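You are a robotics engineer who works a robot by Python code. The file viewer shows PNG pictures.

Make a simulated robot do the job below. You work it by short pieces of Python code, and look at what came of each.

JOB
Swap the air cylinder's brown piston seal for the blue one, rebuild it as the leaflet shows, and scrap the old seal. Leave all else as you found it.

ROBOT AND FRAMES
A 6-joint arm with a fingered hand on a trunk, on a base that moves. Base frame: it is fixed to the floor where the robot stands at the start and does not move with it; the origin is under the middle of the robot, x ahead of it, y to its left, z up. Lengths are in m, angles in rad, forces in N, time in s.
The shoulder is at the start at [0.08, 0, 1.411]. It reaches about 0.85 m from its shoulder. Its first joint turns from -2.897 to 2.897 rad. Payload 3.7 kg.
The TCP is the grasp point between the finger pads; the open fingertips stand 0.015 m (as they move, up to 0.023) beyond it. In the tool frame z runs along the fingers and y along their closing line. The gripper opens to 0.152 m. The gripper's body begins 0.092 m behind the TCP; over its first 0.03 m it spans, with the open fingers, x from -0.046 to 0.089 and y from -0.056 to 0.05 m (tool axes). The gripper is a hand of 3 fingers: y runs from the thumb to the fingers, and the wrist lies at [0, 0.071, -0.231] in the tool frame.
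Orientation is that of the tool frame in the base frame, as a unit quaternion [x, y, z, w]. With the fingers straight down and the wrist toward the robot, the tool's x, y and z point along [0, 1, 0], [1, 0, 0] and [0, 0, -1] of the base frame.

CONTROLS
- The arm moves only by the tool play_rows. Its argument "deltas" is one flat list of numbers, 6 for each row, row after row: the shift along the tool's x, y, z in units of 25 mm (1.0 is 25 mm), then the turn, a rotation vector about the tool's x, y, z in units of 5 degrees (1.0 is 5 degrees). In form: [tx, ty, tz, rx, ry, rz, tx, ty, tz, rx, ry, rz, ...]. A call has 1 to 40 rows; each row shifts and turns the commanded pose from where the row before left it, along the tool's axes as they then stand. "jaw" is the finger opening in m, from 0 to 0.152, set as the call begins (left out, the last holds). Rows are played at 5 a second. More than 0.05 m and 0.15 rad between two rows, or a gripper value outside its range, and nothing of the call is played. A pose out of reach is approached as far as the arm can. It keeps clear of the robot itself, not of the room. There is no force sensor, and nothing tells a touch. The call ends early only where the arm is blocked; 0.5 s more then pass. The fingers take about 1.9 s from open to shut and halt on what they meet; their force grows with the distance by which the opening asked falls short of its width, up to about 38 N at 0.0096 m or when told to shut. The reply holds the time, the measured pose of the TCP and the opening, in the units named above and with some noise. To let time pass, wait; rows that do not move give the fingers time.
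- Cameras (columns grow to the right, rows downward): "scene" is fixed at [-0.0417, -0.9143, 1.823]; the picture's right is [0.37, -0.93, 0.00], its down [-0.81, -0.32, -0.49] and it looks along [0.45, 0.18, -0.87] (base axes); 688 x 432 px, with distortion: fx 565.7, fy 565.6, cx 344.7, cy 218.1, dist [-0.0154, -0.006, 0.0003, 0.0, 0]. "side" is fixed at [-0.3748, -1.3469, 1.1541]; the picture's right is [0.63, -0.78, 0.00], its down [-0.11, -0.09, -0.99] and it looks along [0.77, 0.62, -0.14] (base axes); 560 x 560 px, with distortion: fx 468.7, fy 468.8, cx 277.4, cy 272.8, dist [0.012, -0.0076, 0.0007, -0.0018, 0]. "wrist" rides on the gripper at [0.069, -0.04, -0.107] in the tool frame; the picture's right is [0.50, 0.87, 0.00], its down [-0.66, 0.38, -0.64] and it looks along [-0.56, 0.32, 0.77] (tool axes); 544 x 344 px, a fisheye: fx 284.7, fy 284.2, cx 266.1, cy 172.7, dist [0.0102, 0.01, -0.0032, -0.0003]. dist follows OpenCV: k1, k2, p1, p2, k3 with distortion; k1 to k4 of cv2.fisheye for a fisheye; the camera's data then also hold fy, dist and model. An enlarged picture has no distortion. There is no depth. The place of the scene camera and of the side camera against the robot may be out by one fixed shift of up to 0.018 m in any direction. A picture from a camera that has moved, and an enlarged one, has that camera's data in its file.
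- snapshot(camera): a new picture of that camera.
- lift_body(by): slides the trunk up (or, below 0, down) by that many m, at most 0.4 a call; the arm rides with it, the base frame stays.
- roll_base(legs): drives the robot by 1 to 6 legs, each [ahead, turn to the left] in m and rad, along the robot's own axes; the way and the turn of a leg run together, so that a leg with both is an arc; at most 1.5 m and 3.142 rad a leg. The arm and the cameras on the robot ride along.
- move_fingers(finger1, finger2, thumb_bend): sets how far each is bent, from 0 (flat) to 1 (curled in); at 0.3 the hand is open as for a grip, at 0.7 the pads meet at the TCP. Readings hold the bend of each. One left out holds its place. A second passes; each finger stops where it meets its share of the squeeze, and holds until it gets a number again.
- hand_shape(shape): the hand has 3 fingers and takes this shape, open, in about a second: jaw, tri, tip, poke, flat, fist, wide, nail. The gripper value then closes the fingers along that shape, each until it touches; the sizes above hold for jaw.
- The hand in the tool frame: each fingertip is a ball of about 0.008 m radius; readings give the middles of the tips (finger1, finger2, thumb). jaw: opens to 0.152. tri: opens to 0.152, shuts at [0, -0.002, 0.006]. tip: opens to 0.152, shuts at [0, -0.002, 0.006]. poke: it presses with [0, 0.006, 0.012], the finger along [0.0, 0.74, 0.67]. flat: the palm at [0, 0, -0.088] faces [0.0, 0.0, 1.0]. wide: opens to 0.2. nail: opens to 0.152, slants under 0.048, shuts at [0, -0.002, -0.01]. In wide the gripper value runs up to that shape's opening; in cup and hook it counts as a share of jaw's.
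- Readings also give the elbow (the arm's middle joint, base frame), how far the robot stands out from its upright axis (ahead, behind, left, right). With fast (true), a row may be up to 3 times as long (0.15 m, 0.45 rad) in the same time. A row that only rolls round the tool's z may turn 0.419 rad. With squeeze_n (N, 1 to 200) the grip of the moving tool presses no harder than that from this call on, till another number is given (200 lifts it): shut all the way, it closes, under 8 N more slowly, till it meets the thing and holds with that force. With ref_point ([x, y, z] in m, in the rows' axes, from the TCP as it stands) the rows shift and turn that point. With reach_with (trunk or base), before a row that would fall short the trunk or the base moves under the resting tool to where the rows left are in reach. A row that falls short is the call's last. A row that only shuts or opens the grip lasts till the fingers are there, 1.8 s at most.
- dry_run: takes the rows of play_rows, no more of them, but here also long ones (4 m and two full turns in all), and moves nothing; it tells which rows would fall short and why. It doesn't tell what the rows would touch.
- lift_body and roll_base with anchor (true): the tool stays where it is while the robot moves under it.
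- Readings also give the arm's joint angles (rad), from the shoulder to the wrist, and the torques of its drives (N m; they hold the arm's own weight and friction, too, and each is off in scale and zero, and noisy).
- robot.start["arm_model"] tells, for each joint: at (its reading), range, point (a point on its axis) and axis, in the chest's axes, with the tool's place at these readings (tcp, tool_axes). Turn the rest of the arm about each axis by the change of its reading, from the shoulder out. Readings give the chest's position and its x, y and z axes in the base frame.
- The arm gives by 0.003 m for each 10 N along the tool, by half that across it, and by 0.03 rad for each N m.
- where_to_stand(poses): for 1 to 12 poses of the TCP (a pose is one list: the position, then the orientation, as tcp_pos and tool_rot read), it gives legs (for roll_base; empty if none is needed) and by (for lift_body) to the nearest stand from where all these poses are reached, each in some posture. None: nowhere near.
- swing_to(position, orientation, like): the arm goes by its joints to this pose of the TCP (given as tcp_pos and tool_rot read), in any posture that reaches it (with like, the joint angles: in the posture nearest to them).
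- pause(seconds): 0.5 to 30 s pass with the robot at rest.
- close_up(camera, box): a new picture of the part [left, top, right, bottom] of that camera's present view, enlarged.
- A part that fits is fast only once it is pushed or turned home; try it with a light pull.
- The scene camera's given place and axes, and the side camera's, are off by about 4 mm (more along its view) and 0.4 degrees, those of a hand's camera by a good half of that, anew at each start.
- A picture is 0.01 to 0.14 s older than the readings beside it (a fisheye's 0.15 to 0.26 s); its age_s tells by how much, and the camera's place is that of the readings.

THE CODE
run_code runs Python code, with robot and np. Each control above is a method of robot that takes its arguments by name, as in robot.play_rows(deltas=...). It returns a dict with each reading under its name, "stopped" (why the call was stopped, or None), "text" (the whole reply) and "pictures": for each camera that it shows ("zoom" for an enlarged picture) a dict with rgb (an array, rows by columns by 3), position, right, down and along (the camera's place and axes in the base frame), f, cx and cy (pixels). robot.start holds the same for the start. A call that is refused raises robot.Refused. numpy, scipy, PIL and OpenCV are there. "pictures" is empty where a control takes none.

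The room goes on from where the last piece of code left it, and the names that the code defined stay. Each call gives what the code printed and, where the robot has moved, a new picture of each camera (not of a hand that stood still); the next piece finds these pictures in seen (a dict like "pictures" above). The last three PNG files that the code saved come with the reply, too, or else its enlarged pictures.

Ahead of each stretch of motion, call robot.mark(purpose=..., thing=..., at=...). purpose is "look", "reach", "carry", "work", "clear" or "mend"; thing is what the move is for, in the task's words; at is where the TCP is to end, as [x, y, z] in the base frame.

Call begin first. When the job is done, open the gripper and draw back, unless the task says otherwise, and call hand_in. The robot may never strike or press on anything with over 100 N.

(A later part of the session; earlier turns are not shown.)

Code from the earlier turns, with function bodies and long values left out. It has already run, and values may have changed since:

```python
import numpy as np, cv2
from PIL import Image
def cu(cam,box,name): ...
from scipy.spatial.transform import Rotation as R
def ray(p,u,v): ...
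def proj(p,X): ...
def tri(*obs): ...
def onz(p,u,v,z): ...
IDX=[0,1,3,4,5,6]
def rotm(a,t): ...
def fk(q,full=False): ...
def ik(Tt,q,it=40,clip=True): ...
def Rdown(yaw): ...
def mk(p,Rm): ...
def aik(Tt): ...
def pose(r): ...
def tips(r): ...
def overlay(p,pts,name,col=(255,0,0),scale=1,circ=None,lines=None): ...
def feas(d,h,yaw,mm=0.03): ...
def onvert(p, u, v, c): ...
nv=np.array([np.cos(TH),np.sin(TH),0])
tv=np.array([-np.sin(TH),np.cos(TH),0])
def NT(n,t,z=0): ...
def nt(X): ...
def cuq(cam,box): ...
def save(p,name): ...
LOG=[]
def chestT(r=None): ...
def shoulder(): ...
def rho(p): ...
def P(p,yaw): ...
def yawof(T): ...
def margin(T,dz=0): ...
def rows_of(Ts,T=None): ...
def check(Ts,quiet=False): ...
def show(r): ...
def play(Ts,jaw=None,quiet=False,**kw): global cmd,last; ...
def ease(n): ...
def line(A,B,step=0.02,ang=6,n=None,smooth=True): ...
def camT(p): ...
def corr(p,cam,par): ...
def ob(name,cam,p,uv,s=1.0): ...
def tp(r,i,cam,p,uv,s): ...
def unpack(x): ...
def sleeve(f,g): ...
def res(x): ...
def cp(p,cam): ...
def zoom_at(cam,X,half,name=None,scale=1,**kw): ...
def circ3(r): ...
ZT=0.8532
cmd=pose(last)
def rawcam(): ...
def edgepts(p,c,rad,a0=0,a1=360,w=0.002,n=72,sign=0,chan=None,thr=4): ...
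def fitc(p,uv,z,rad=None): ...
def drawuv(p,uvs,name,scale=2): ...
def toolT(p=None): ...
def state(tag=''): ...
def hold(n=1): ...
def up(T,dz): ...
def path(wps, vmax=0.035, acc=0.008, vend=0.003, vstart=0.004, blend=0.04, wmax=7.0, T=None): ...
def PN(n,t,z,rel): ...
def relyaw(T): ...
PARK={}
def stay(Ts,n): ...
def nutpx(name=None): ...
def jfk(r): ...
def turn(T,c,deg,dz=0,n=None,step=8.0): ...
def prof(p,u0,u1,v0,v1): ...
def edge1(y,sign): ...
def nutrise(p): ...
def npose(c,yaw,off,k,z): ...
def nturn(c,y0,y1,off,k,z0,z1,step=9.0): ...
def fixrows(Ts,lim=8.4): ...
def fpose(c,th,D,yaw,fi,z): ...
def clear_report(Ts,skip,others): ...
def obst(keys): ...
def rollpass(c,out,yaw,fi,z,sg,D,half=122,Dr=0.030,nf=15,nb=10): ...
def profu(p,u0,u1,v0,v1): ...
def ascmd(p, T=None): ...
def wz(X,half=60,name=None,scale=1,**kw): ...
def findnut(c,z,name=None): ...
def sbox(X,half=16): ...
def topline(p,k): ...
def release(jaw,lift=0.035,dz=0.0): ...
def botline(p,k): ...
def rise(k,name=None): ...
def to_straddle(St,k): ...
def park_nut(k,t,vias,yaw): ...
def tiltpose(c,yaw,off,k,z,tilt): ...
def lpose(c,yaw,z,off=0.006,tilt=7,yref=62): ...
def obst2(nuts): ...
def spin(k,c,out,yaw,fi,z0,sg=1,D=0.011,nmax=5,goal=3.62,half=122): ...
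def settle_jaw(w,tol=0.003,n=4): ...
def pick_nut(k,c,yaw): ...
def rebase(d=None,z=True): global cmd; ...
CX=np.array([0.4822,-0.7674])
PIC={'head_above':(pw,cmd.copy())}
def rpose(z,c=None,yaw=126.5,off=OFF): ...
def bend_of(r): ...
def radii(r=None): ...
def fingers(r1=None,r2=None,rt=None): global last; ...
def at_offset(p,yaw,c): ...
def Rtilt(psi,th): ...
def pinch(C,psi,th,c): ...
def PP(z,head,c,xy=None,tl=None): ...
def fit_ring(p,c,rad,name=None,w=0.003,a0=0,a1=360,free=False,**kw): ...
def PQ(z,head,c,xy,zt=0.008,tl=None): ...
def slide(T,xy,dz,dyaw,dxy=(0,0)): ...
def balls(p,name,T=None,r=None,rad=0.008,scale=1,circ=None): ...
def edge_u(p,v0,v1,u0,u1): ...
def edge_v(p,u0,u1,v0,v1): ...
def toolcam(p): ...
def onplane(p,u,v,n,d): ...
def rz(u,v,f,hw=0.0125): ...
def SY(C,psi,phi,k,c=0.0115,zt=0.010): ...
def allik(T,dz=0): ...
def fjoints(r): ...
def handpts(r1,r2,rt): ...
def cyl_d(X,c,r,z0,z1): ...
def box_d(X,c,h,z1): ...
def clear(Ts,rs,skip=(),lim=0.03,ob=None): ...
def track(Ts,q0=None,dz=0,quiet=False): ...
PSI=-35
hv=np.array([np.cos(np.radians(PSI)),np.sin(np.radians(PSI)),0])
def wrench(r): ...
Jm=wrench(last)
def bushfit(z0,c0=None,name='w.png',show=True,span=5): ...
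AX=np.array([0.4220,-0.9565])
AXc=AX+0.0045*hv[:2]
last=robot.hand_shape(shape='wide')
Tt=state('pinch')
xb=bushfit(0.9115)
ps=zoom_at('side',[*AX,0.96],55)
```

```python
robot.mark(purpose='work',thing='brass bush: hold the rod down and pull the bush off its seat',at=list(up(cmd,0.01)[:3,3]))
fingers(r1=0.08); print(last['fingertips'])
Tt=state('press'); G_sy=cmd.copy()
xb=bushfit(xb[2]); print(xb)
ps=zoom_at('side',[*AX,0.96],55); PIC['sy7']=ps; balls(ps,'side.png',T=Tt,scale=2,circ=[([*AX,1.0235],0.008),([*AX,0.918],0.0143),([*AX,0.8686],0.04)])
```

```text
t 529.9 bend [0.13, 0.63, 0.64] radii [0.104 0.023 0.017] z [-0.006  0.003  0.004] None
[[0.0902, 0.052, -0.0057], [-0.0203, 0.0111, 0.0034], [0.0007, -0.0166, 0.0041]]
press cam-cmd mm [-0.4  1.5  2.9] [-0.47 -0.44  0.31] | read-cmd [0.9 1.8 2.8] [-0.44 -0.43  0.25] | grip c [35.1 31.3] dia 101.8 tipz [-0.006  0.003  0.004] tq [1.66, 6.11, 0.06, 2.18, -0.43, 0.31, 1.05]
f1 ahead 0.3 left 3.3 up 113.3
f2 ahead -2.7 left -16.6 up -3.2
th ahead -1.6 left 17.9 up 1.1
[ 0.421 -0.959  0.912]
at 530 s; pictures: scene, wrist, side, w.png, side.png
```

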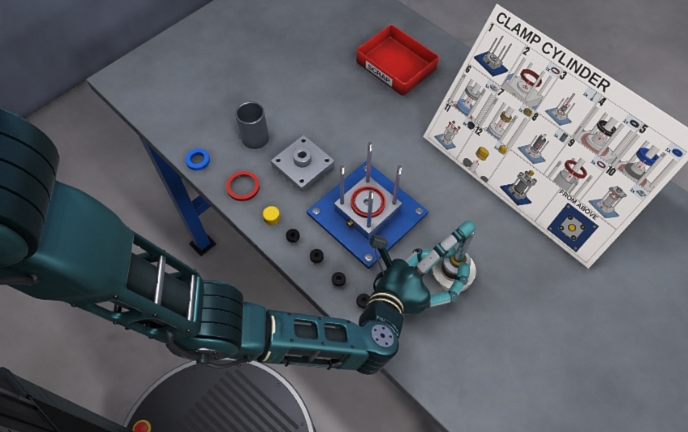

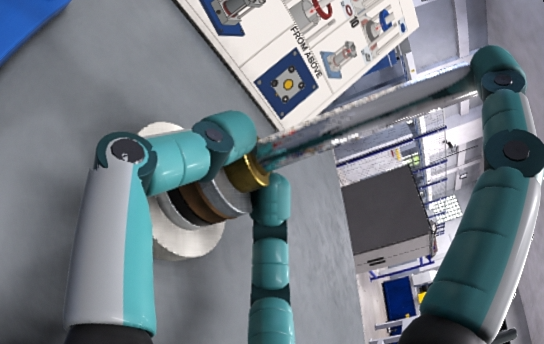

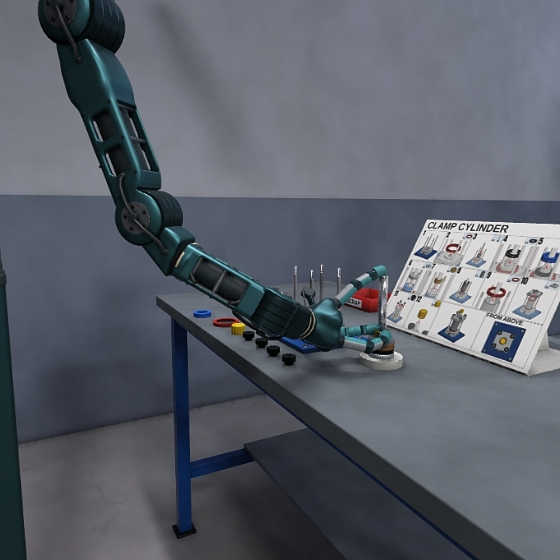

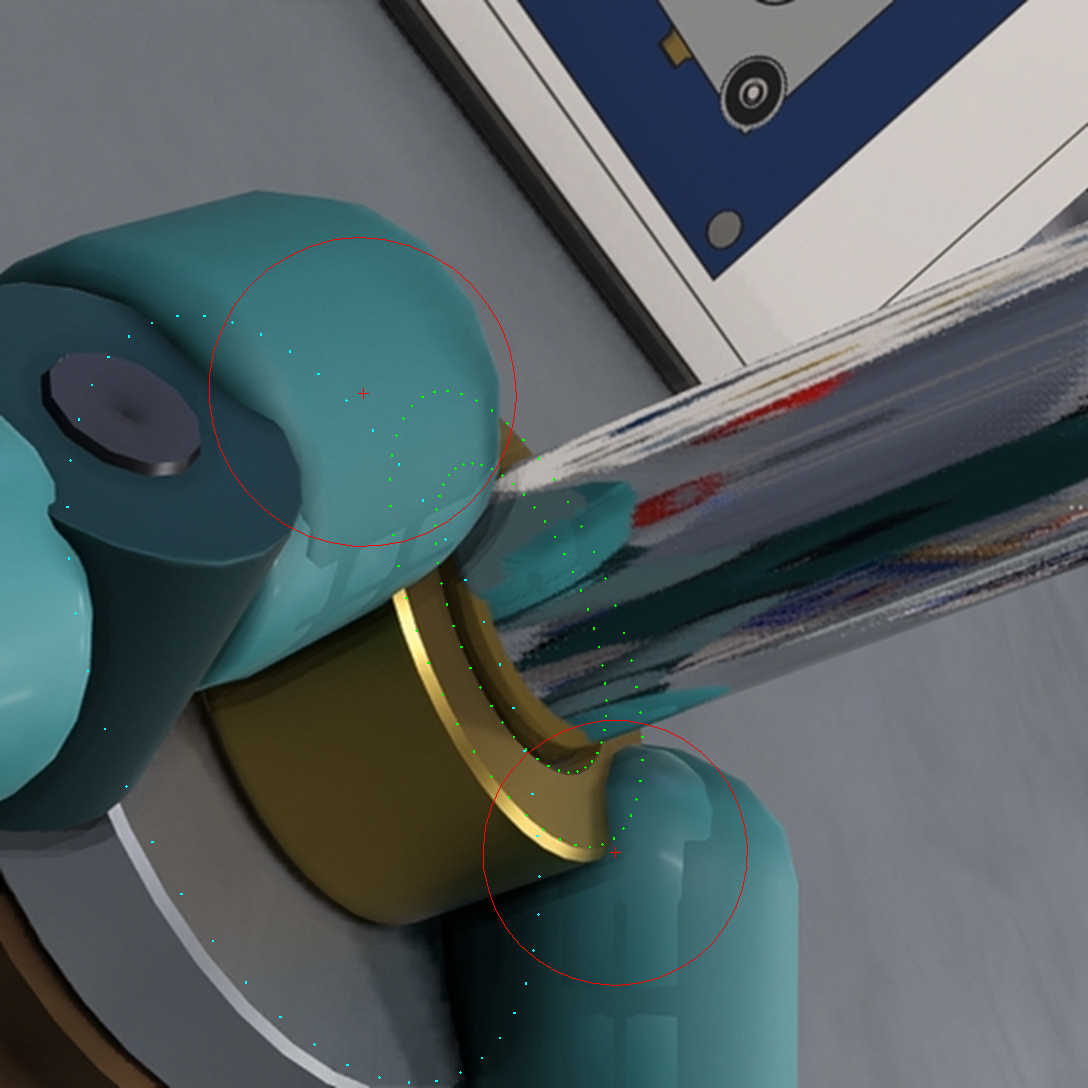

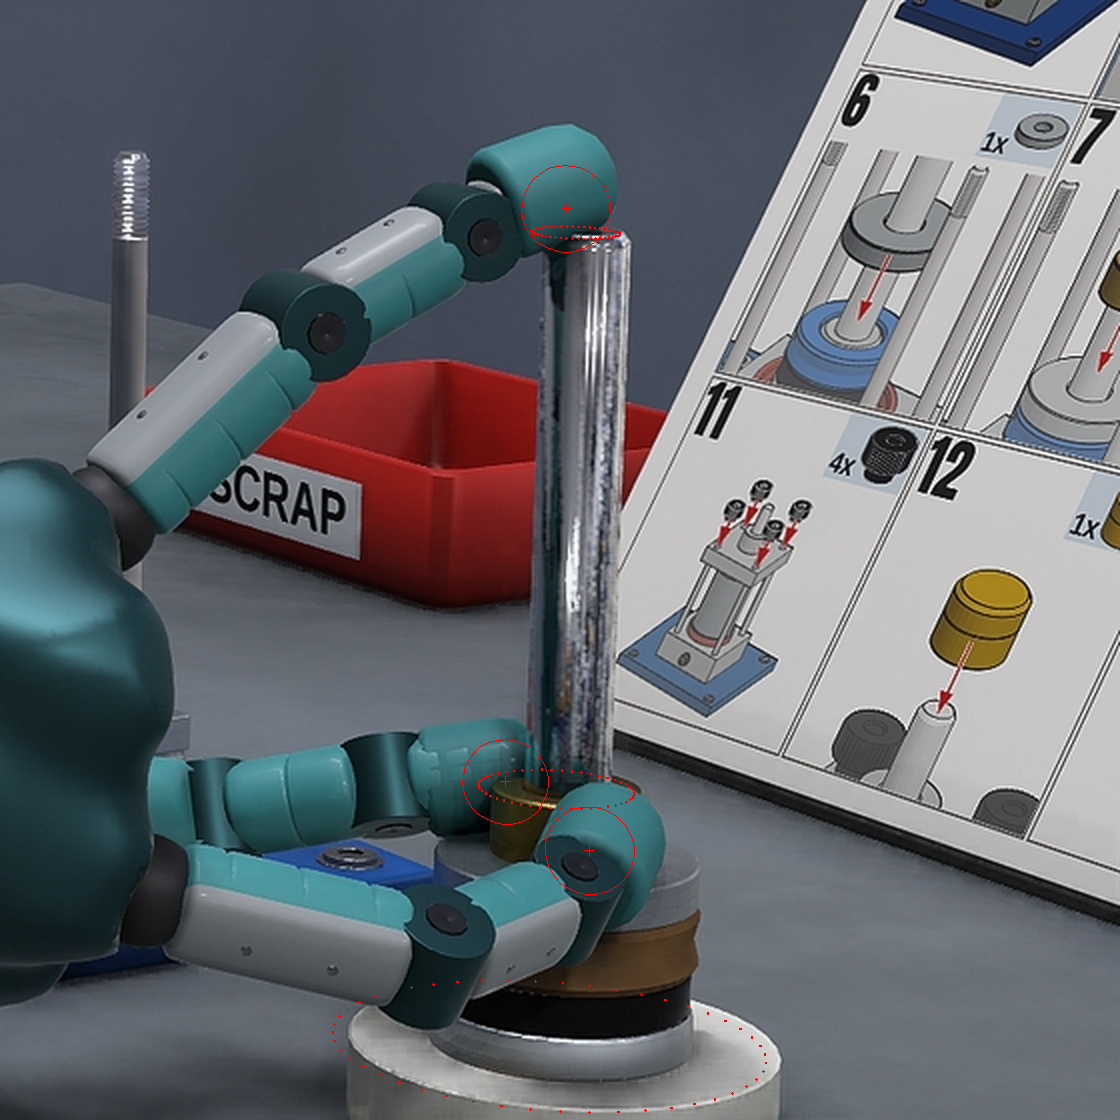

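```python
robot.mark(purpose='mend',thing='brass bush: let go of it, rod still held down',at=list(cmd[:3,3]))
fingers(rt=0.028); fingers(r2=0.028,r1=0.07); Tt=state('T a')
play(hold(5),quiet=True); Tt=state('T b'); print(radii())
ps=zoom_at('side',[*AX,0.96],55); PIC['sy9']=ps; balls(ps,'side.png',T=Tt,scale=2,circ=[([*AX,1.0235],0.008),([*AX,0.918],0.0143),([*AX,0.8686],0.04)])
free=np.array([0.9,10.7,4.45,0.6,-0.3,-0.04]); print((free-np.array(last['joint torques'])[IDX])/Jm[2])
```

```text
t 531.2 bend [0.15, 0.65, 0.59] radii [0.102 0.021 0.025] z [-0.004  0.003  0.004] None
t 532.5 bend [0.12, 0.6, 0.59] radii [0.105 0.029 0.026] z [-0.004  0.003  0.004] None
T a cam-cmd mm [-0.6  1.   3.7] [-0.75 -0.38  0.16] | read-cmd [0.2 1.5 3.5] [-0.78 -0.4   0.29] | grip c [36.  24.1] dia 107.2 tipz [-0.004  0.003  0.004] tq [0.48, 6.62, -0.16, 1.65, -0.47, 0.12, 1.19]
T b cam-cmd mm [-0.4  1.   3.6] [-0.76 -0.38  0.18] | read-cmd [0.2 1.5 3.4] [-0.78 -0.4   0.29] | grip c [36. 25.] dia 107.1 tipz [-0.004  0.002  0.004] tq [0.95, 6.42, -0.14, 2.17, -0.4, 0.09, 1.19]
[0.105 0.029 0.025]
[255.444   8.884   5.86    6.201  18.206  14.329]
at 534 s; pictures: scene, wrist, side, side.png
```

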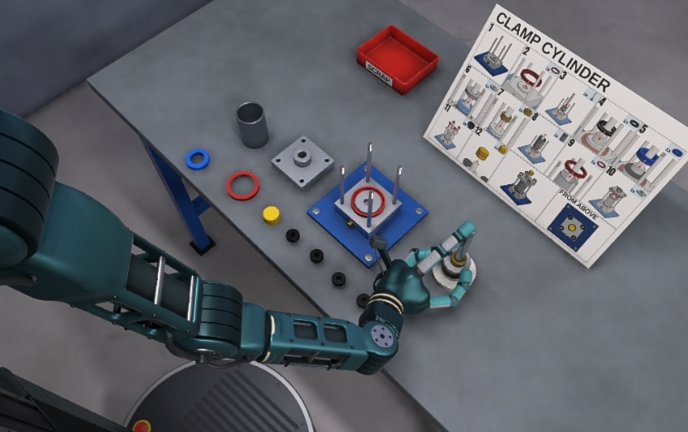

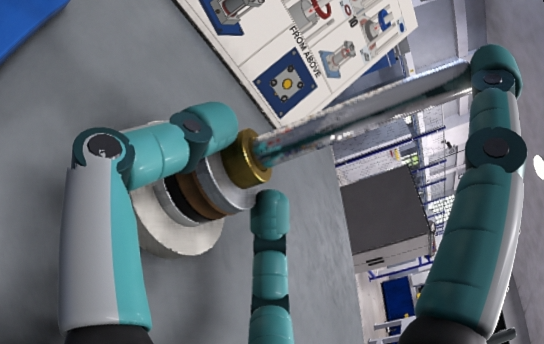

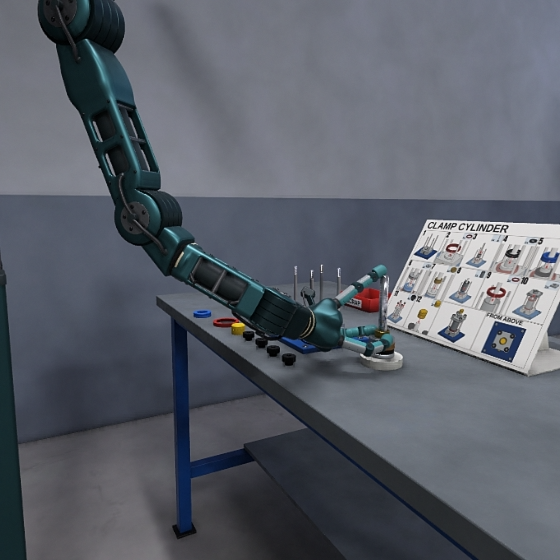

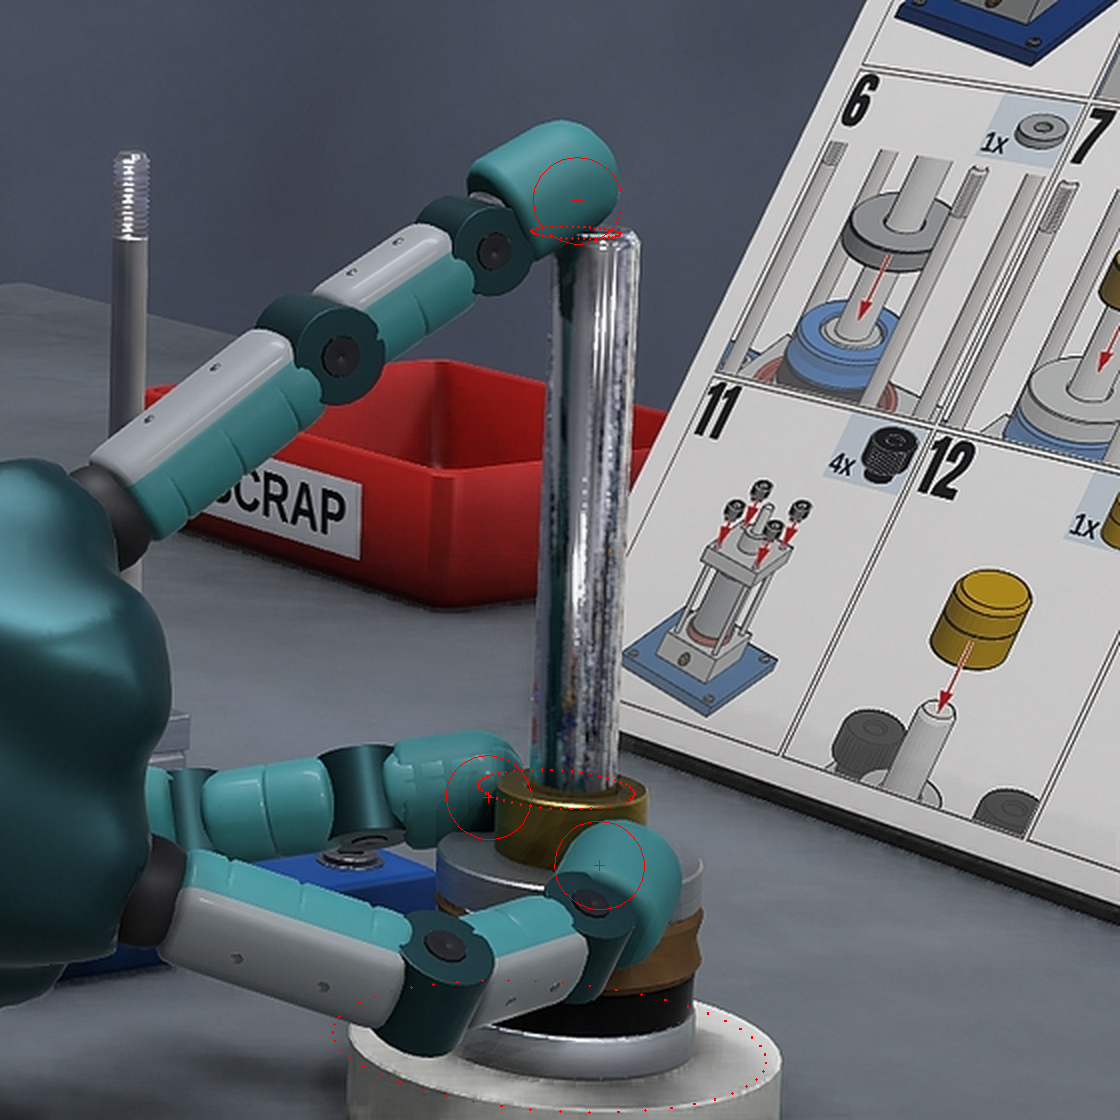

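```python
ps=zoom_at('scene',NT(0.66,-0.53,0.87),62)
def rect(c,h,z): return np.array([np.r_[c[:2],0]+a*h*nv+b*h*tv+[0,0,z] for a,b in ((1,1),(1,-1),(-1,-1),(-1,1),(1,1))])
overlay(ps,None,'lane.png',scale=2,lines=[rect(CX,0.087,0.866),rect(CX,0.0475,0.897),rect(CX,0.0475,0.866),np.array([NT(0.55,-0.3,ZT),NT(0.55,-0.8,ZT)])],circ=[(np.r_[PARK[k][:2,3],0.8707],0.0135) for k in 'FRBL']); PIC['lane']=ps
ps=zoom_at('side',NT(0.68,-0.53,0.87),45); overlay(ps,None,'lane2.png',scale=2,lines=[rect(CX,0.087,0.866),rect(CX,0.0475,0.897),rect(CX,0.0475,0.866)])
Image.fromarray(robot.start['pictures']['wrist']['rgb']).crop((320,220,440,330)).resize((960,880),Image.LANCZOS).save('w0.png')
```

```text
at 534 s; pictures: lane.png, lane2.png, w0.png
```

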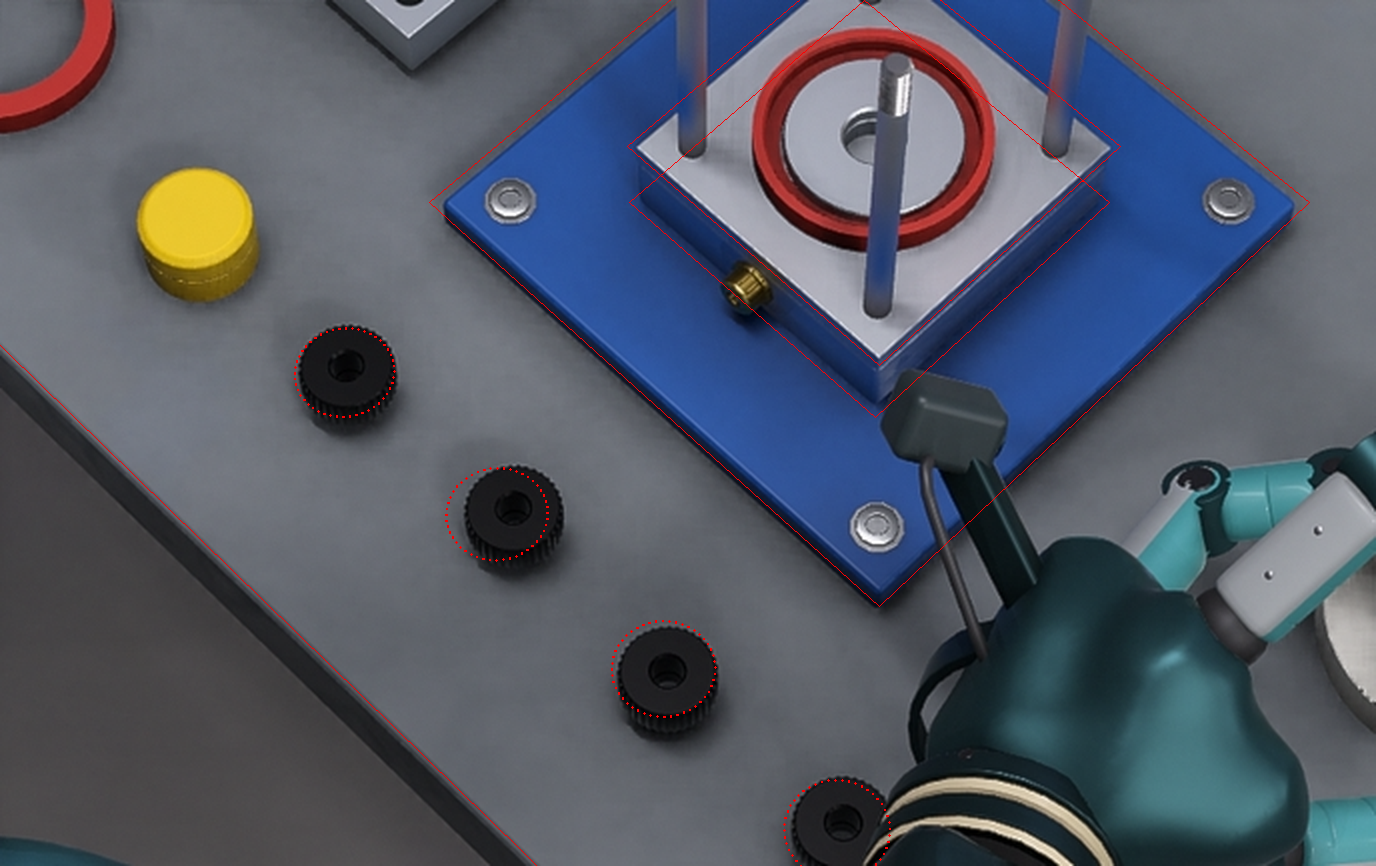

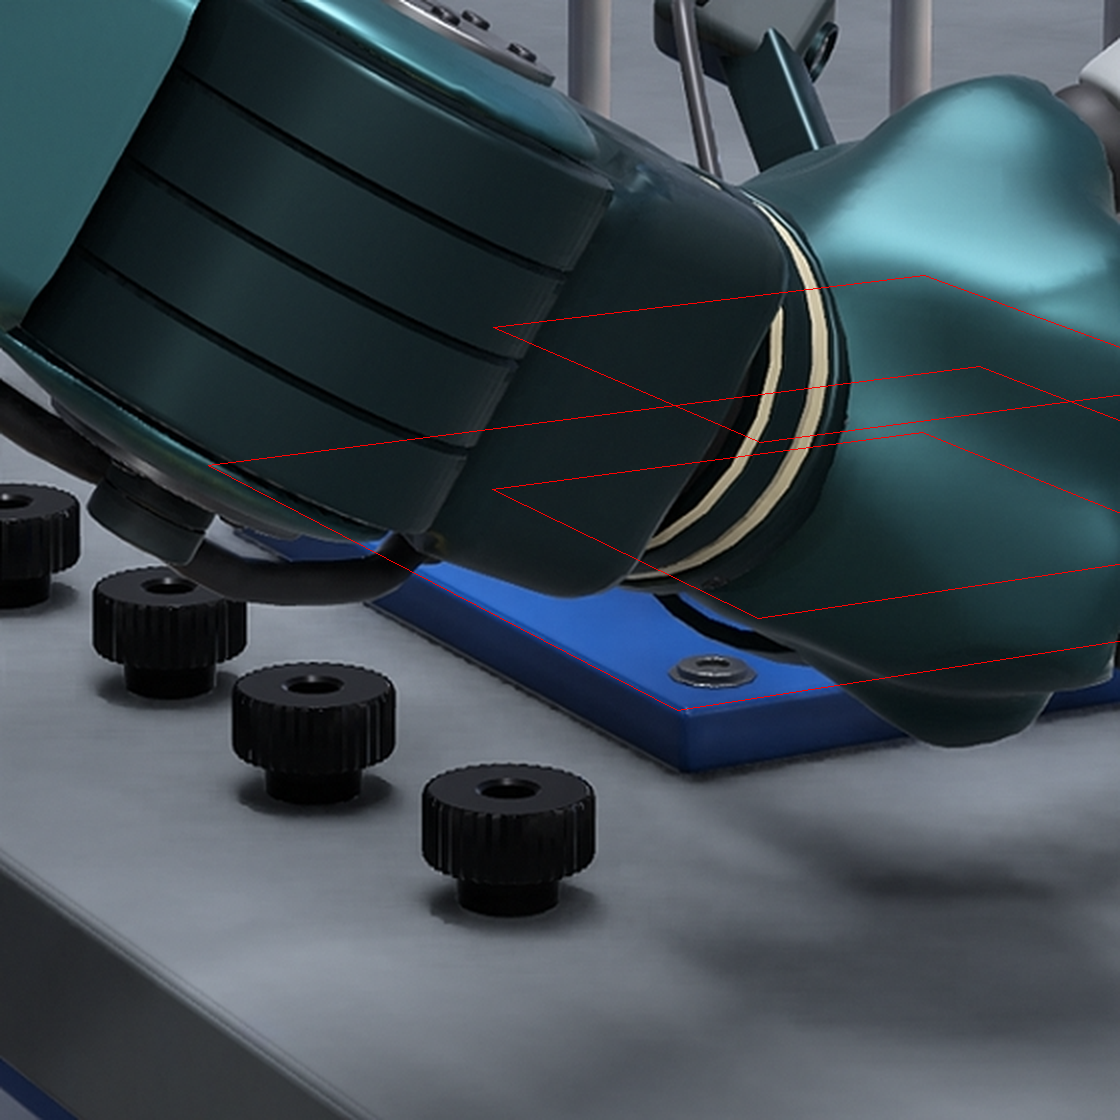

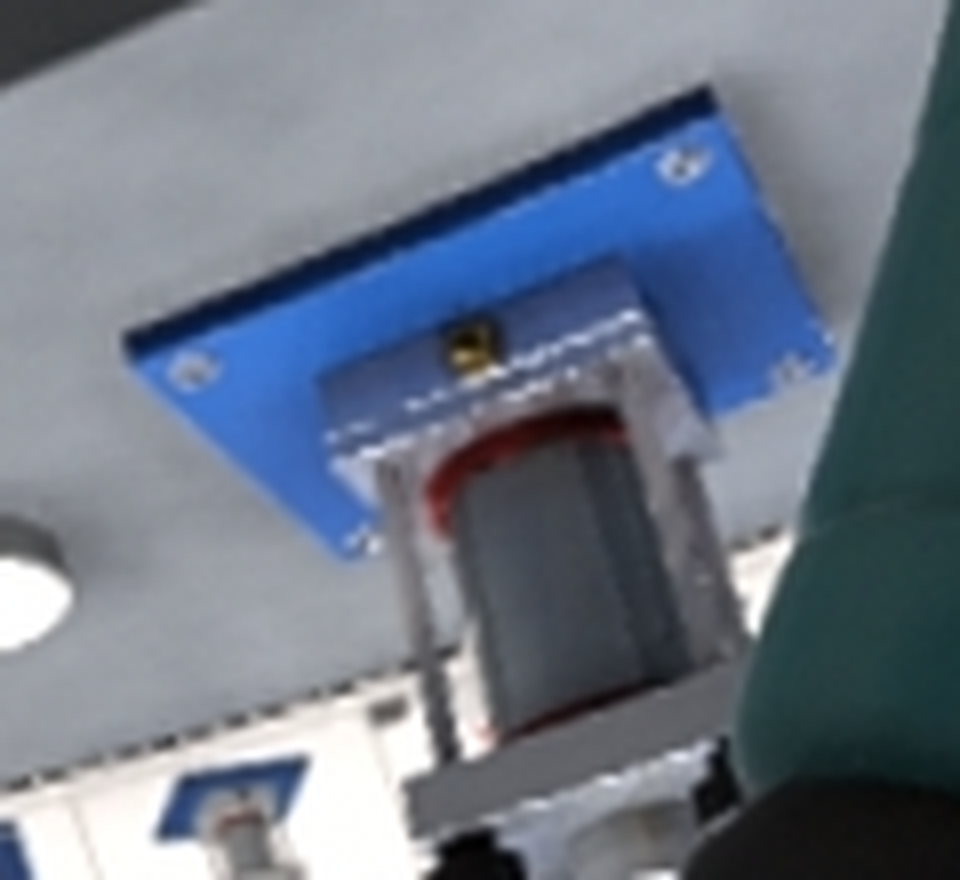

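```python
def hvec(psi): return np.array([np.cos(np.radians(psi)),np.sin(np.radians(psi)),0])
def pitch(T,C,psi,beta):
    lv=np.cross([0,0,1.],hvec(psi)); Rr=R.from_rotvec(np.radians(beta)*lv).as_matrix(); C=np.array(C,float); U=T.copy(); U[:3,:3]=Rr@T[:3,:3]; U[:3,3]=Rr@(T[:3,3]-C)+C; return U
def RP(C,psi,beta,c=0.007,zt=0.005,phi=90): return pitch(SY(C,psi,phi,'1',c,zt),C,psi,beta)      # side pinch on the rod, piston pitched by beta
def TR(C,psi,dn,off=0.0): return SY(C,psi,90-dn,'1',off,0.006)                                     # three fingers round the rings, hand pointing dn degrees below level
PN=-23.5; TL_=-0.77
C_lie=NT(0.603,TL_,0.8745)
Ta=RP([*AX,0.927],PSI,0); Tb=up(Ta,0.03); Tc=RP(NT(0.66,TL_,0.96),PN-4,50); Td=RP(C_lie+[0,0,0.02],PN,97); Te=RP(C_lie,PN,97)
Ts=path([Tb,Tc,Td,Te],T=Ta,vmax=0.03); track(Ts); clear(Ts,(0.105,0.014,0.014),skip=('rod','bush','stack')); q_e=track.q.copy()
Tf=up(Te,0.06); C_tri=NT(0.5675,TL_,0.881)
Tg=TR(C_tri-0.07*hvec(PN)+[0,0,0.02],PN,14); Th=TR(C_tri,PN,14)
Ts=path([Tf,Tg,Th],T=Te,vmax=0.03); track(Ts,q_e); q_h=track.q.copy(); clear([Th],(0.036,)*3,skip=('rod','bush','stack'))
for psi in (PN,PN+10,PN+20):
    E=NT(0.7025,-0.543,0.885); Ti=TR(E-0.133*hvec(psi)+[0,0,0.004],psi,9); Tj=TR(NT(0.555,TL_,0.897),PN,9)
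    Ts=path([Tj,Ti],T=Th,vmax=0.03); track(Ts,q_h); clear(Ts,(0.03,)*3,skip=('rod','bush','stack'))
```

```text
unreachable row 17
table 11.2@18(f1.2)
unreachable row 0
table 0.7@0(ft.2)
rows 12 min margin 0.24 @3 max jump 0.69 min |q6| 1.51 end q [ 1.186 -0.371  0.     1.405  1.078 -1.508 -0.883]
table 6.9@11(ft.1)  nutF 18.3@11(f2.2)  nutL 19.0@11(ft.2)  nutR 22.7@7(f2.2)
rows 11 min margin 0.21 @4 max jump 0.69 min |q6| 1.70 end q [ 1.258 -0.208  0.     1.29   0.954 -1.716 -0.954]
table 5.0@10(f2.1)  nutR 16.2@7(f2.2)  nutF 17.2@10(f2.2)
rows 10 min margin 0.17 @6 max jump 0.69 min |q6| 1.71 end q [ 1.246 -0.023  0.     1.109  0.86  -1.832 -1.042]
table 4.7@9(f2.1)  nutR 5.2@7(f2.2)  nutF 19.5@8(ft.2)
at 534 s; pictures: none, as the robot has not moved
```

```python
for dz in (-0.05,-0.10,-0.15):
  for TL_ in (-0.73,-0.77):
    print('dz',dz,'t',TL_)
    C_lie=NT(0.603,TL_,0.8745)
    Ta=RP([*AX,0.927],PSI,0); Tb=up(Ta,0.03); Tc=RP(NT(0.66,TL_,0.96),PN-4,50); Td=RP(C_lie+[0,0,0.02],PN,97); Te=RP(C_lie,PN,97)
    Ts=path([Tb,Tc,Td,Te],T=Ta,vmax=0.03); track(Ts,dz=dz); q_e=track.q.copy()
    Tf=up(Te,0.06); C_tri=NT(0.5675,TL_,0.881)
    Tg=TR(C_tri-0.07*hvec(PN)+[0,0,0.02],PN,14); Th=TR(C_tri,PN,14)
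    Ts=path([Tf,Tg,Th],T=Te,vmax=0.03); track(Ts,q_e,dz); q_h=track.q.copy()
    E=NT(0.7025,-0.543,0.885); Ti=TR(E-0.133*hvec(PN)+[0,0,0.004],PN,9); Tj=TR(NT(0.555,TL_,0.897),PN,9)
    Ts=path([Tj,Ti],T=Th,vmax=0.03); track(Ts,q_h,dz)
```

```text
dz -0.05 t -0.73
rows 19 min margin -0.37 @15 max jump 0.33 min |q6| 1.13 end q [ 0.722  0.596  0.     0.953  0.258 -2.278  0.532]
rows 20 min margin -0.49 @4 max jump 0.16 min |q6| 1.87 end q [ 1.452  0.042  0.     1.299  0.918 -1.871 -0.72 ]
rows 10 min margin 0.09 @1 max jump 0.08 min |q6| 1.60 end q [ 1.186 -0.454  0.     1.674  1.075 -1.596 -0.718]
dz -0.05 t -0.77
rows 19 min margin -0.32 @14 max jump 0.33 min |q6| 1.13 end q [ 0.785  0.725  0.     0.707  0.186 -2.177  0.422]
rows 20 min margin -0.45 @4 max jump 0.17 min |q6| 1.87 end q [ 1.475  0.171  0.     1.133  0.899 -1.865 -0.765]
rows 12 min margin 0.09 @2 max jump 0.10 min |q6| 1.60 end q [ 1.186 -0.454  0.     1.674  1.075 -1.596 -0.718]
dz -0.1 t -0.73
rows 19 min margin -0.53 @15 max jump 0.58 min |q6| 1.20 end q [ 0.722  0.586  0.     1.162  0.317 -2.469  0.613]
rows 20 min margin -0.65 @3 max jump 0.15 min |q6| 1.99 end q [ 1.452  0.002  0.     1.542  0.98  -1.989 -0.544]
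rows 10 min margin -0.02 @1 max jump 0.08 min |q6| 1.68 end q [ 1.185 -0.51   0.     1.907  1.085 -1.679 -0.562]
dz -0.1 t -0.77
rows 19 min margin -0.48 @15 max jump 0.58 min |q6| 1.20 end q [ 0.785  0.685  0.     0.977  0.228 -2.403  0.484]
rows 20 min margin -0.61 @4 max jump 0.15 min |q6| 1.99 end q [ 1.475  0.121  0.     1.397  0.964 -1.994 -0.581]
rows 12 min margin -0.02 @2 max jump 0.09 min |q6| 1.68 end q [ 1.185 -0.51   0.     1.907  1.085 -1.679 -0.562]
dz -0.15 t -0.73
rows 19 min margin -0.68 @16 max jump 0.79 min |q6| 1.27 end q [ 0.722  0.608  0.     1.312  0.408 -2.63   0.723]
rows 20 min margin -0.78 @3 max jump 0.15 min |q6| 2.09 end q [ 1.452 -0.008  0.     1.743  1.063 -2.089 -0.361]
rows 10 min margin -0.11 @1 max jump 0.08 min |q6| 1.76 end q [ 1.185 -0.542  0.     2.115  1.109 -1.759 -0.403]
dz -0.15 t -0.77
rows 19 min margin -0.64 @15 max jump 0.79 min |q6| 1.27 end q [ 0.784  0.695  0.     1.148  0.288 -2.577  0.561]
rows 20 min margin -0.75 @4 max jump 0.14 min |q6| 2.10 end q [ 1.475  0.108  0.     1.604  1.048 -2.098 -0.397]
rows 12 min margin -0.12 @1 max jump 0.09 min |q6| 1.76 end q [ 1.185 -0.542  0.     2.115  1.109 -1.759 -0.403]
at 534 s; pictures: none, as the robot has not moved
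```

```python
TL_=-0.74; ZP=1.005
def ladder(n0,t,al):
    a=np.radians(al); L=ZP-0.8566
    if al<33.7: piv=n0+0.00675; v=(-0.00675,L)
    else: piv=n0+0.00675+0.0216; v=(-0.0245,L-0.012)
    return NT(piv+v[0]*np.cos(a)+v[1]*np.sin(a),t,ZT-v[0]*np.sin(a)+v[1]*np.cos(a))
AX=np.array([0.4205,-0.9585])
Ta=RP([*AX,ZP],PSI,10); Tb=up(Ta,0.028)
n0=0.585
wps=[Tb,RP(ladder(n0,TL_,0)+[0,0,0.022],PN,10),RP(ladder(n0,TL_,0),PN,10)]
arc=[RP(ladder(n0,TL_,al),PN,10+al*0.42) for al in (10,20,30,40,50)]+[RP(NT(0.703,TL_,0.915),PN,40),RP(NT(0.688,TL_,0.868),PN,48)]
for dz in (0,-0.03):
    Ts=path(wps,T=Ta,vmax=0.03)+path(arc,T=wps[-1],vmax=0.015); track(Ts,dz=dz); q_e=track.q.copy(); clear(Ts,(0.105,0.014,0.014),skip=('rod','bush','stack'))
    C_tri=NT(0.5675,TL_,0.881); Te=arc[-1]
    Tf=RP(NT(0.66,TL_,0.95),PN,45); Tg=TR(C_tri-0.07*hvec(PN)+[0,0,0.06],PN,20); Tg2=TR(C_tri-0.06*hvec(PN)+[0,0,0.012],PN,14); Th=TR(C_tri,PN,14)
    Ts=path([Tf,Tg,Tg2,Th],T=Te,vmax=0.03); track(Ts,q_e,dz); q_h=track.q.copy()
    E=NT(0.7025,-0.543,0.885); Ti=TR(E-0.133*hvec(PN)+[0,0,0.004],PN,9); Tj=TR(NT(0.555,TL_,0.897),PN,9)
    Ts=path([Tj,Ti],T=Th,vmax=0.03); track(Ts,q_h,dz)
for al in (0,10,20,30,40,50,60): print(al,nt(ladder(n0,TL_,al)))
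```

```text
rows 27 min margin 0.01 @8 max jump 0.62 min |q6| 1.27 end q [ 0.909  0.36   0.     1.044  0.617 -1.668 -0.035]
table 5.7@26(ft.2)
rows 16 min margin -0.07 @9 max jump 0.21 min |q6| 1.70 end q [ 1.459  0.164  0.     0.924  0.87  -1.717 -0.925]
rows 11 min margin 0.23 @2 max jump 0.10 min |q6| 1.51 end q [ 1.186 -0.371  0.     1.405  1.078 -1.508 -0.883]
rows 27 min margin -0.04 @8 max jump 0.74 min |q6| 1.33 end q [ 0.909  0.334  0.     1.202  0.629 -1.776  0.043]
table 5.7@26(ft.2)
rows 16 min margin -0.15 @9 max jump 0.18 min |q6| 1.80 end q [ 1.459  0.102  0.     1.142  0.893 -1.815 -0.804]
rows 11 min margin 0.14 @2 max jump 0.09 min |q6| 1.56 end q [ 1.186 -0.424  0.     1.572  1.074 -1.562 -0.782]
0 [ 0.585 -0.74   1.002]
10 [ 0.611 -0.74   1.001]
20 [ 0.636 -0.74   0.995]
30 [ 0.66  -0.74   0.985]
40 [ 0.682 -0.74   0.973]
50 [ 0.702 -0.74   0.96 ]
60 [ 0.719 -0.74   0.943]
at 534 s; pictures: none, as the robot has not moved
```

```python
def plan_lie(psi,t0,b0=0,b1=45,n0=0.585):
    h=hvec(psi); S0=NT(n0,t0,0)
    def lad(al):
        a=np.radians(al); L=ZP-0.8566
        if al<33.7: piv=0.00675; v=(-0.00675,L)
        else: piv=0.00675+0.0216; v=(-0.0245,L-0.012)
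        return S0+h*(piv+v[0]*np.cos(a)+v[1]*np.sin(a))+[0,0,ZT-v[0]*np.sin(a)+v[1]*np.cos(a)]
    cs=h@nv; Fb=S0+h*(0.549-n0)/cs      # where the flange's bottom is to end
    End=Fb+h*0.138+[0,0,0.868]
    w=[RP(lad(0)+[0,0,0.022],psi,b0),RP(lad(0),psi,b0)]
    arc=[RP(lad(al),psi,b0+(b1-b0)*al/80) for al in (10,20,30,40,50)]+[RP(End+0.016*h+[0,0,0.047],psi,b0+(b1-b0)*0.85),RP(End,psi,b1)]
    return w,arc,Fb,h
Ta=RP([*AX,ZP],PSI,0); track([Ta]); q_a=track.q.copy()
for psi,t0 in ((-35,-0.72),(-40,-0.72),(-40,-0.70),(-45,-0.70)):
    print(psi,t0); w,arc,Fb,h=plan_lie(psi,t0)
    Ts=path([up(Ta,0.028)]+w,T=Ta,vmax=0.03)+path(arc,T=w[-1],vmax=0.015); track(Ts,q_a); q_e=track.q.copy(); clear(Ts,(0.105,0.014,0.014),skip=('rod','bush','stack'),lim=0.05)
    C_tri=Fb+0.0225*h+[0,0,0.881]; Te=arc[-1]
    Tf=RP(Fb+0.11*h+[0,0,0.95],psi,35); Tg=TR(C_tri-0.065*h+[0,0,0.065],psi,16); Tg2=TR(C_tri-0.06*h+[0,0,0.012],psi,14); Th=TR(C_tri,psi,14)
    Ts=path([Tf,Tg,Tg2,Th],T=Te,vmax=0.03); track(Ts,q_e); q_h=track.q.copy(); clear(Ts,(0.037,)*3,skip=('rod','bush','stack'),lim=0.05)
    E=NT(0.7025,-0.543,0.885); Ti=TR(E-0.133*hvec(PN)+[0,0,0.004],PN,9); Tj=TR(C_tri-0.012*h+[0,0,0.016],psi,9)
    Ts=path([Tj,Ti],T=Th,vmax=0.03); track(Ts,q_h); print(nt(Fb),nt(Fb+0.155*h))
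```

```text
rows 1 min margin 0.84 @0 max jump 0.44 min |q6| 1.16 end q [ 0.835  0.105  0.     1.319  1.275 -1.165 -0.437]
-35 -0.72
rows 28 min margin 0.27 @8 max jump 0.11 min |q6| 1.17 end q [ 0.906  0.235  0.     1.209  0.687 -1.549  0.121]
table 5.7@27(ft.2)  disc 31.9@25(ft.2)  nutR 46.0@27(ft.0)
rows 15 min margin 0.10 @9 max jump 0.16 min |q6| 1.57 end q [ 1.424 -0.059  0.     1.202  0.987 -1.579 -0.755]
table -2.2@14(ft.1)  nutR 34.6@0(ft.0)  disc 37.5@0(f1.2)
rows 10 min margin 0.36 @2 max jump 0.06 min |q6| 1.51 end q [ 1.186 -0.371  0.     1.405  1.078 -1.508 -0.883]
[ 0.549 -0.713  0.   ] [ 0.701 -0.744  0.   ]
-40 -0.72
rows 28 min margin 0.37 @8 max jump 0.11 min |q6| 1.17 end q [ 0.908  0.211  0.     1.242  0.694 -1.503  0.193]
table 5.7@27(ft.2)  disc 36.2@25(ft.2)
rows 15 min margin 0.17 @9 max jump 0.17 min |q6| 1.50 end q [ 1.407 -0.121  0.     1.265  1.028 -1.5   -0.704]
table -2.3@14(ft.1)  nutR 35.2@14(ft.2)  disc 38.9@0(ft.2)
rows 10 min margin 0.42 @4 max jump 0.06 min |q6| 1.51 end q [ 1.186 -0.371  0.     1.405  1.078 -1.508 -0.883]
[ 0.549 -0.709  0.   ] [ 0.698 -0.753  0.   ]
-40 -0.7
rows 28 min margin 0.40 @8 max jump 0.11 min |q6| 1.17 end q [ 0.869  0.164  0.     1.309  0.695 -1.492  0.234]
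table 5.7@27(ft.2)  disc 32.0@25(ft.2)  nutR 36.5@27(ft.0)
rows 15 min margin 0.18 @9 max jump 0.18 min |q6| 1.48 end q [ 1.383 -0.176  0.     1.316  1.038 -1.479 -0.696]
table -2.3@14(ft.1)  nutR 21.2@14(ft.2)  disc 36.8@0(f1.2)
rows 9 min margin 0.44 @3 max jump 0.06 min |q6| 1.50 end q [ 1.186 -0.371  0.     1.405  1.078 -1.508 -0.883]
[ 0.549 -0.689  0.   ] [ 0.698 -0.733  0.   ]
-45 -0.7
rows 28 min margin 0.52 @8 max jump 0.11 min |q6| 1.17 end q [ 0.869  0.14   0.     1.34   0.696 -1.442  0.306]
table 5.7@27(ft.2)  disc 36.1@25(ft.2)  nutR 40.0@27(ft.0)
rows 15 min margin 0.27 @9 max jump 0.20 min |q6| 1.38 end q [ 1.348 -0.233  0.     1.364  1.082 -1.378 -0.649]
table -2.3@14(ft.1)  nutR 18.9@14(ft.2)  disc 40.2@0(ft.2)
rows 9 min margin 0.48 @5 max jump 0.07 min |q6| 1.40 end q [ 1.186 -0.371  0.     1.405  1.078 -1.508 -0.883]
[ 0.549 -0.686  0.   ] [ 0.693 -0.743  0.   ]
at 534 s; pictures: none, as the robot has not moved
```

```python
robot.mark(purpose='reach',thing='piston rod near its top',at=list(RP([*AX,ZP],PSI,0)[:3,3]))
fingers(rt=0.029)
Ts=stay(path([RP([*(AX+0.002*hv[:2]),0.94],PSI,0,phi=86),RP([*AX,ZP-0.003],PSI,0)],vmax=0.014),1); track(Ts); play(Ts)
Tt=state('rod top'); print(radii(),last['fingertips'])
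p=wz([*AX,1.005],half=60); balls(p,'w.png',circ=[([*AX,1.0205],0.008),([*AX,1.002],0.008)],scale=2)
ps=zoom_at('side',[*AX,0.96],55); balls(ps,'side.png',T=Tt,scale=2,circ=[([*AX,1.0235],0.008),([*AX,0.918],0.0143),([*AX,0.8686],0.04)])
psc=zoom_at('scene',[*AX,0.96],40); balls(psc,'scene.png',T=Tt,circ=[([*AX,1.0235],0.008),([*AX,0.918],0.0143),([*AX,0.8686],0.04)])
```

```text
t 535.3 bend [0.12, 0.57, 0.58] radii [0.105 0.034 0.032] z [-0.004  0.004  0.006] None
rows 9 min margin 0.85 @7 max jump 0.07 min |q6| 1.08 end q [ 0.836  0.108  0.     1.303  1.281 -1.162 -0.451]
t 537.4 tcp [ 0.416 -0.955  1.008] yaw -125.06 err mm [ 0.1  0.3 -1.2] deg [ 0.08 -0.37  0.08] w 0.0922 bend [0.26, 0.59, 0.58] chest z 1.4555 stop None
rod top cam-cmd mm [-1.1  2.4 -1.2] [ 0.16 -0.38  0.2 ] | read-cmd [ 0.1  0.3 -1.2] [ 0.08 -0.37  0.08] | grip c [28.7 15.3] dia 94.4 tipz [0.007 0.005 0.006] tq [1.07, 10.16, -0.26, 4.51, 0.68, 0.04, -0.14]
[0.088 0.03  0.032] [[0.0764, 0.043, 0.0071], [-0.0265, 0.0145, 0.0054], [0.0002, -0.032, 0.0061]]
at 537 s; pictures: scene, wrist, side, w.png, side.png, scene.png
```

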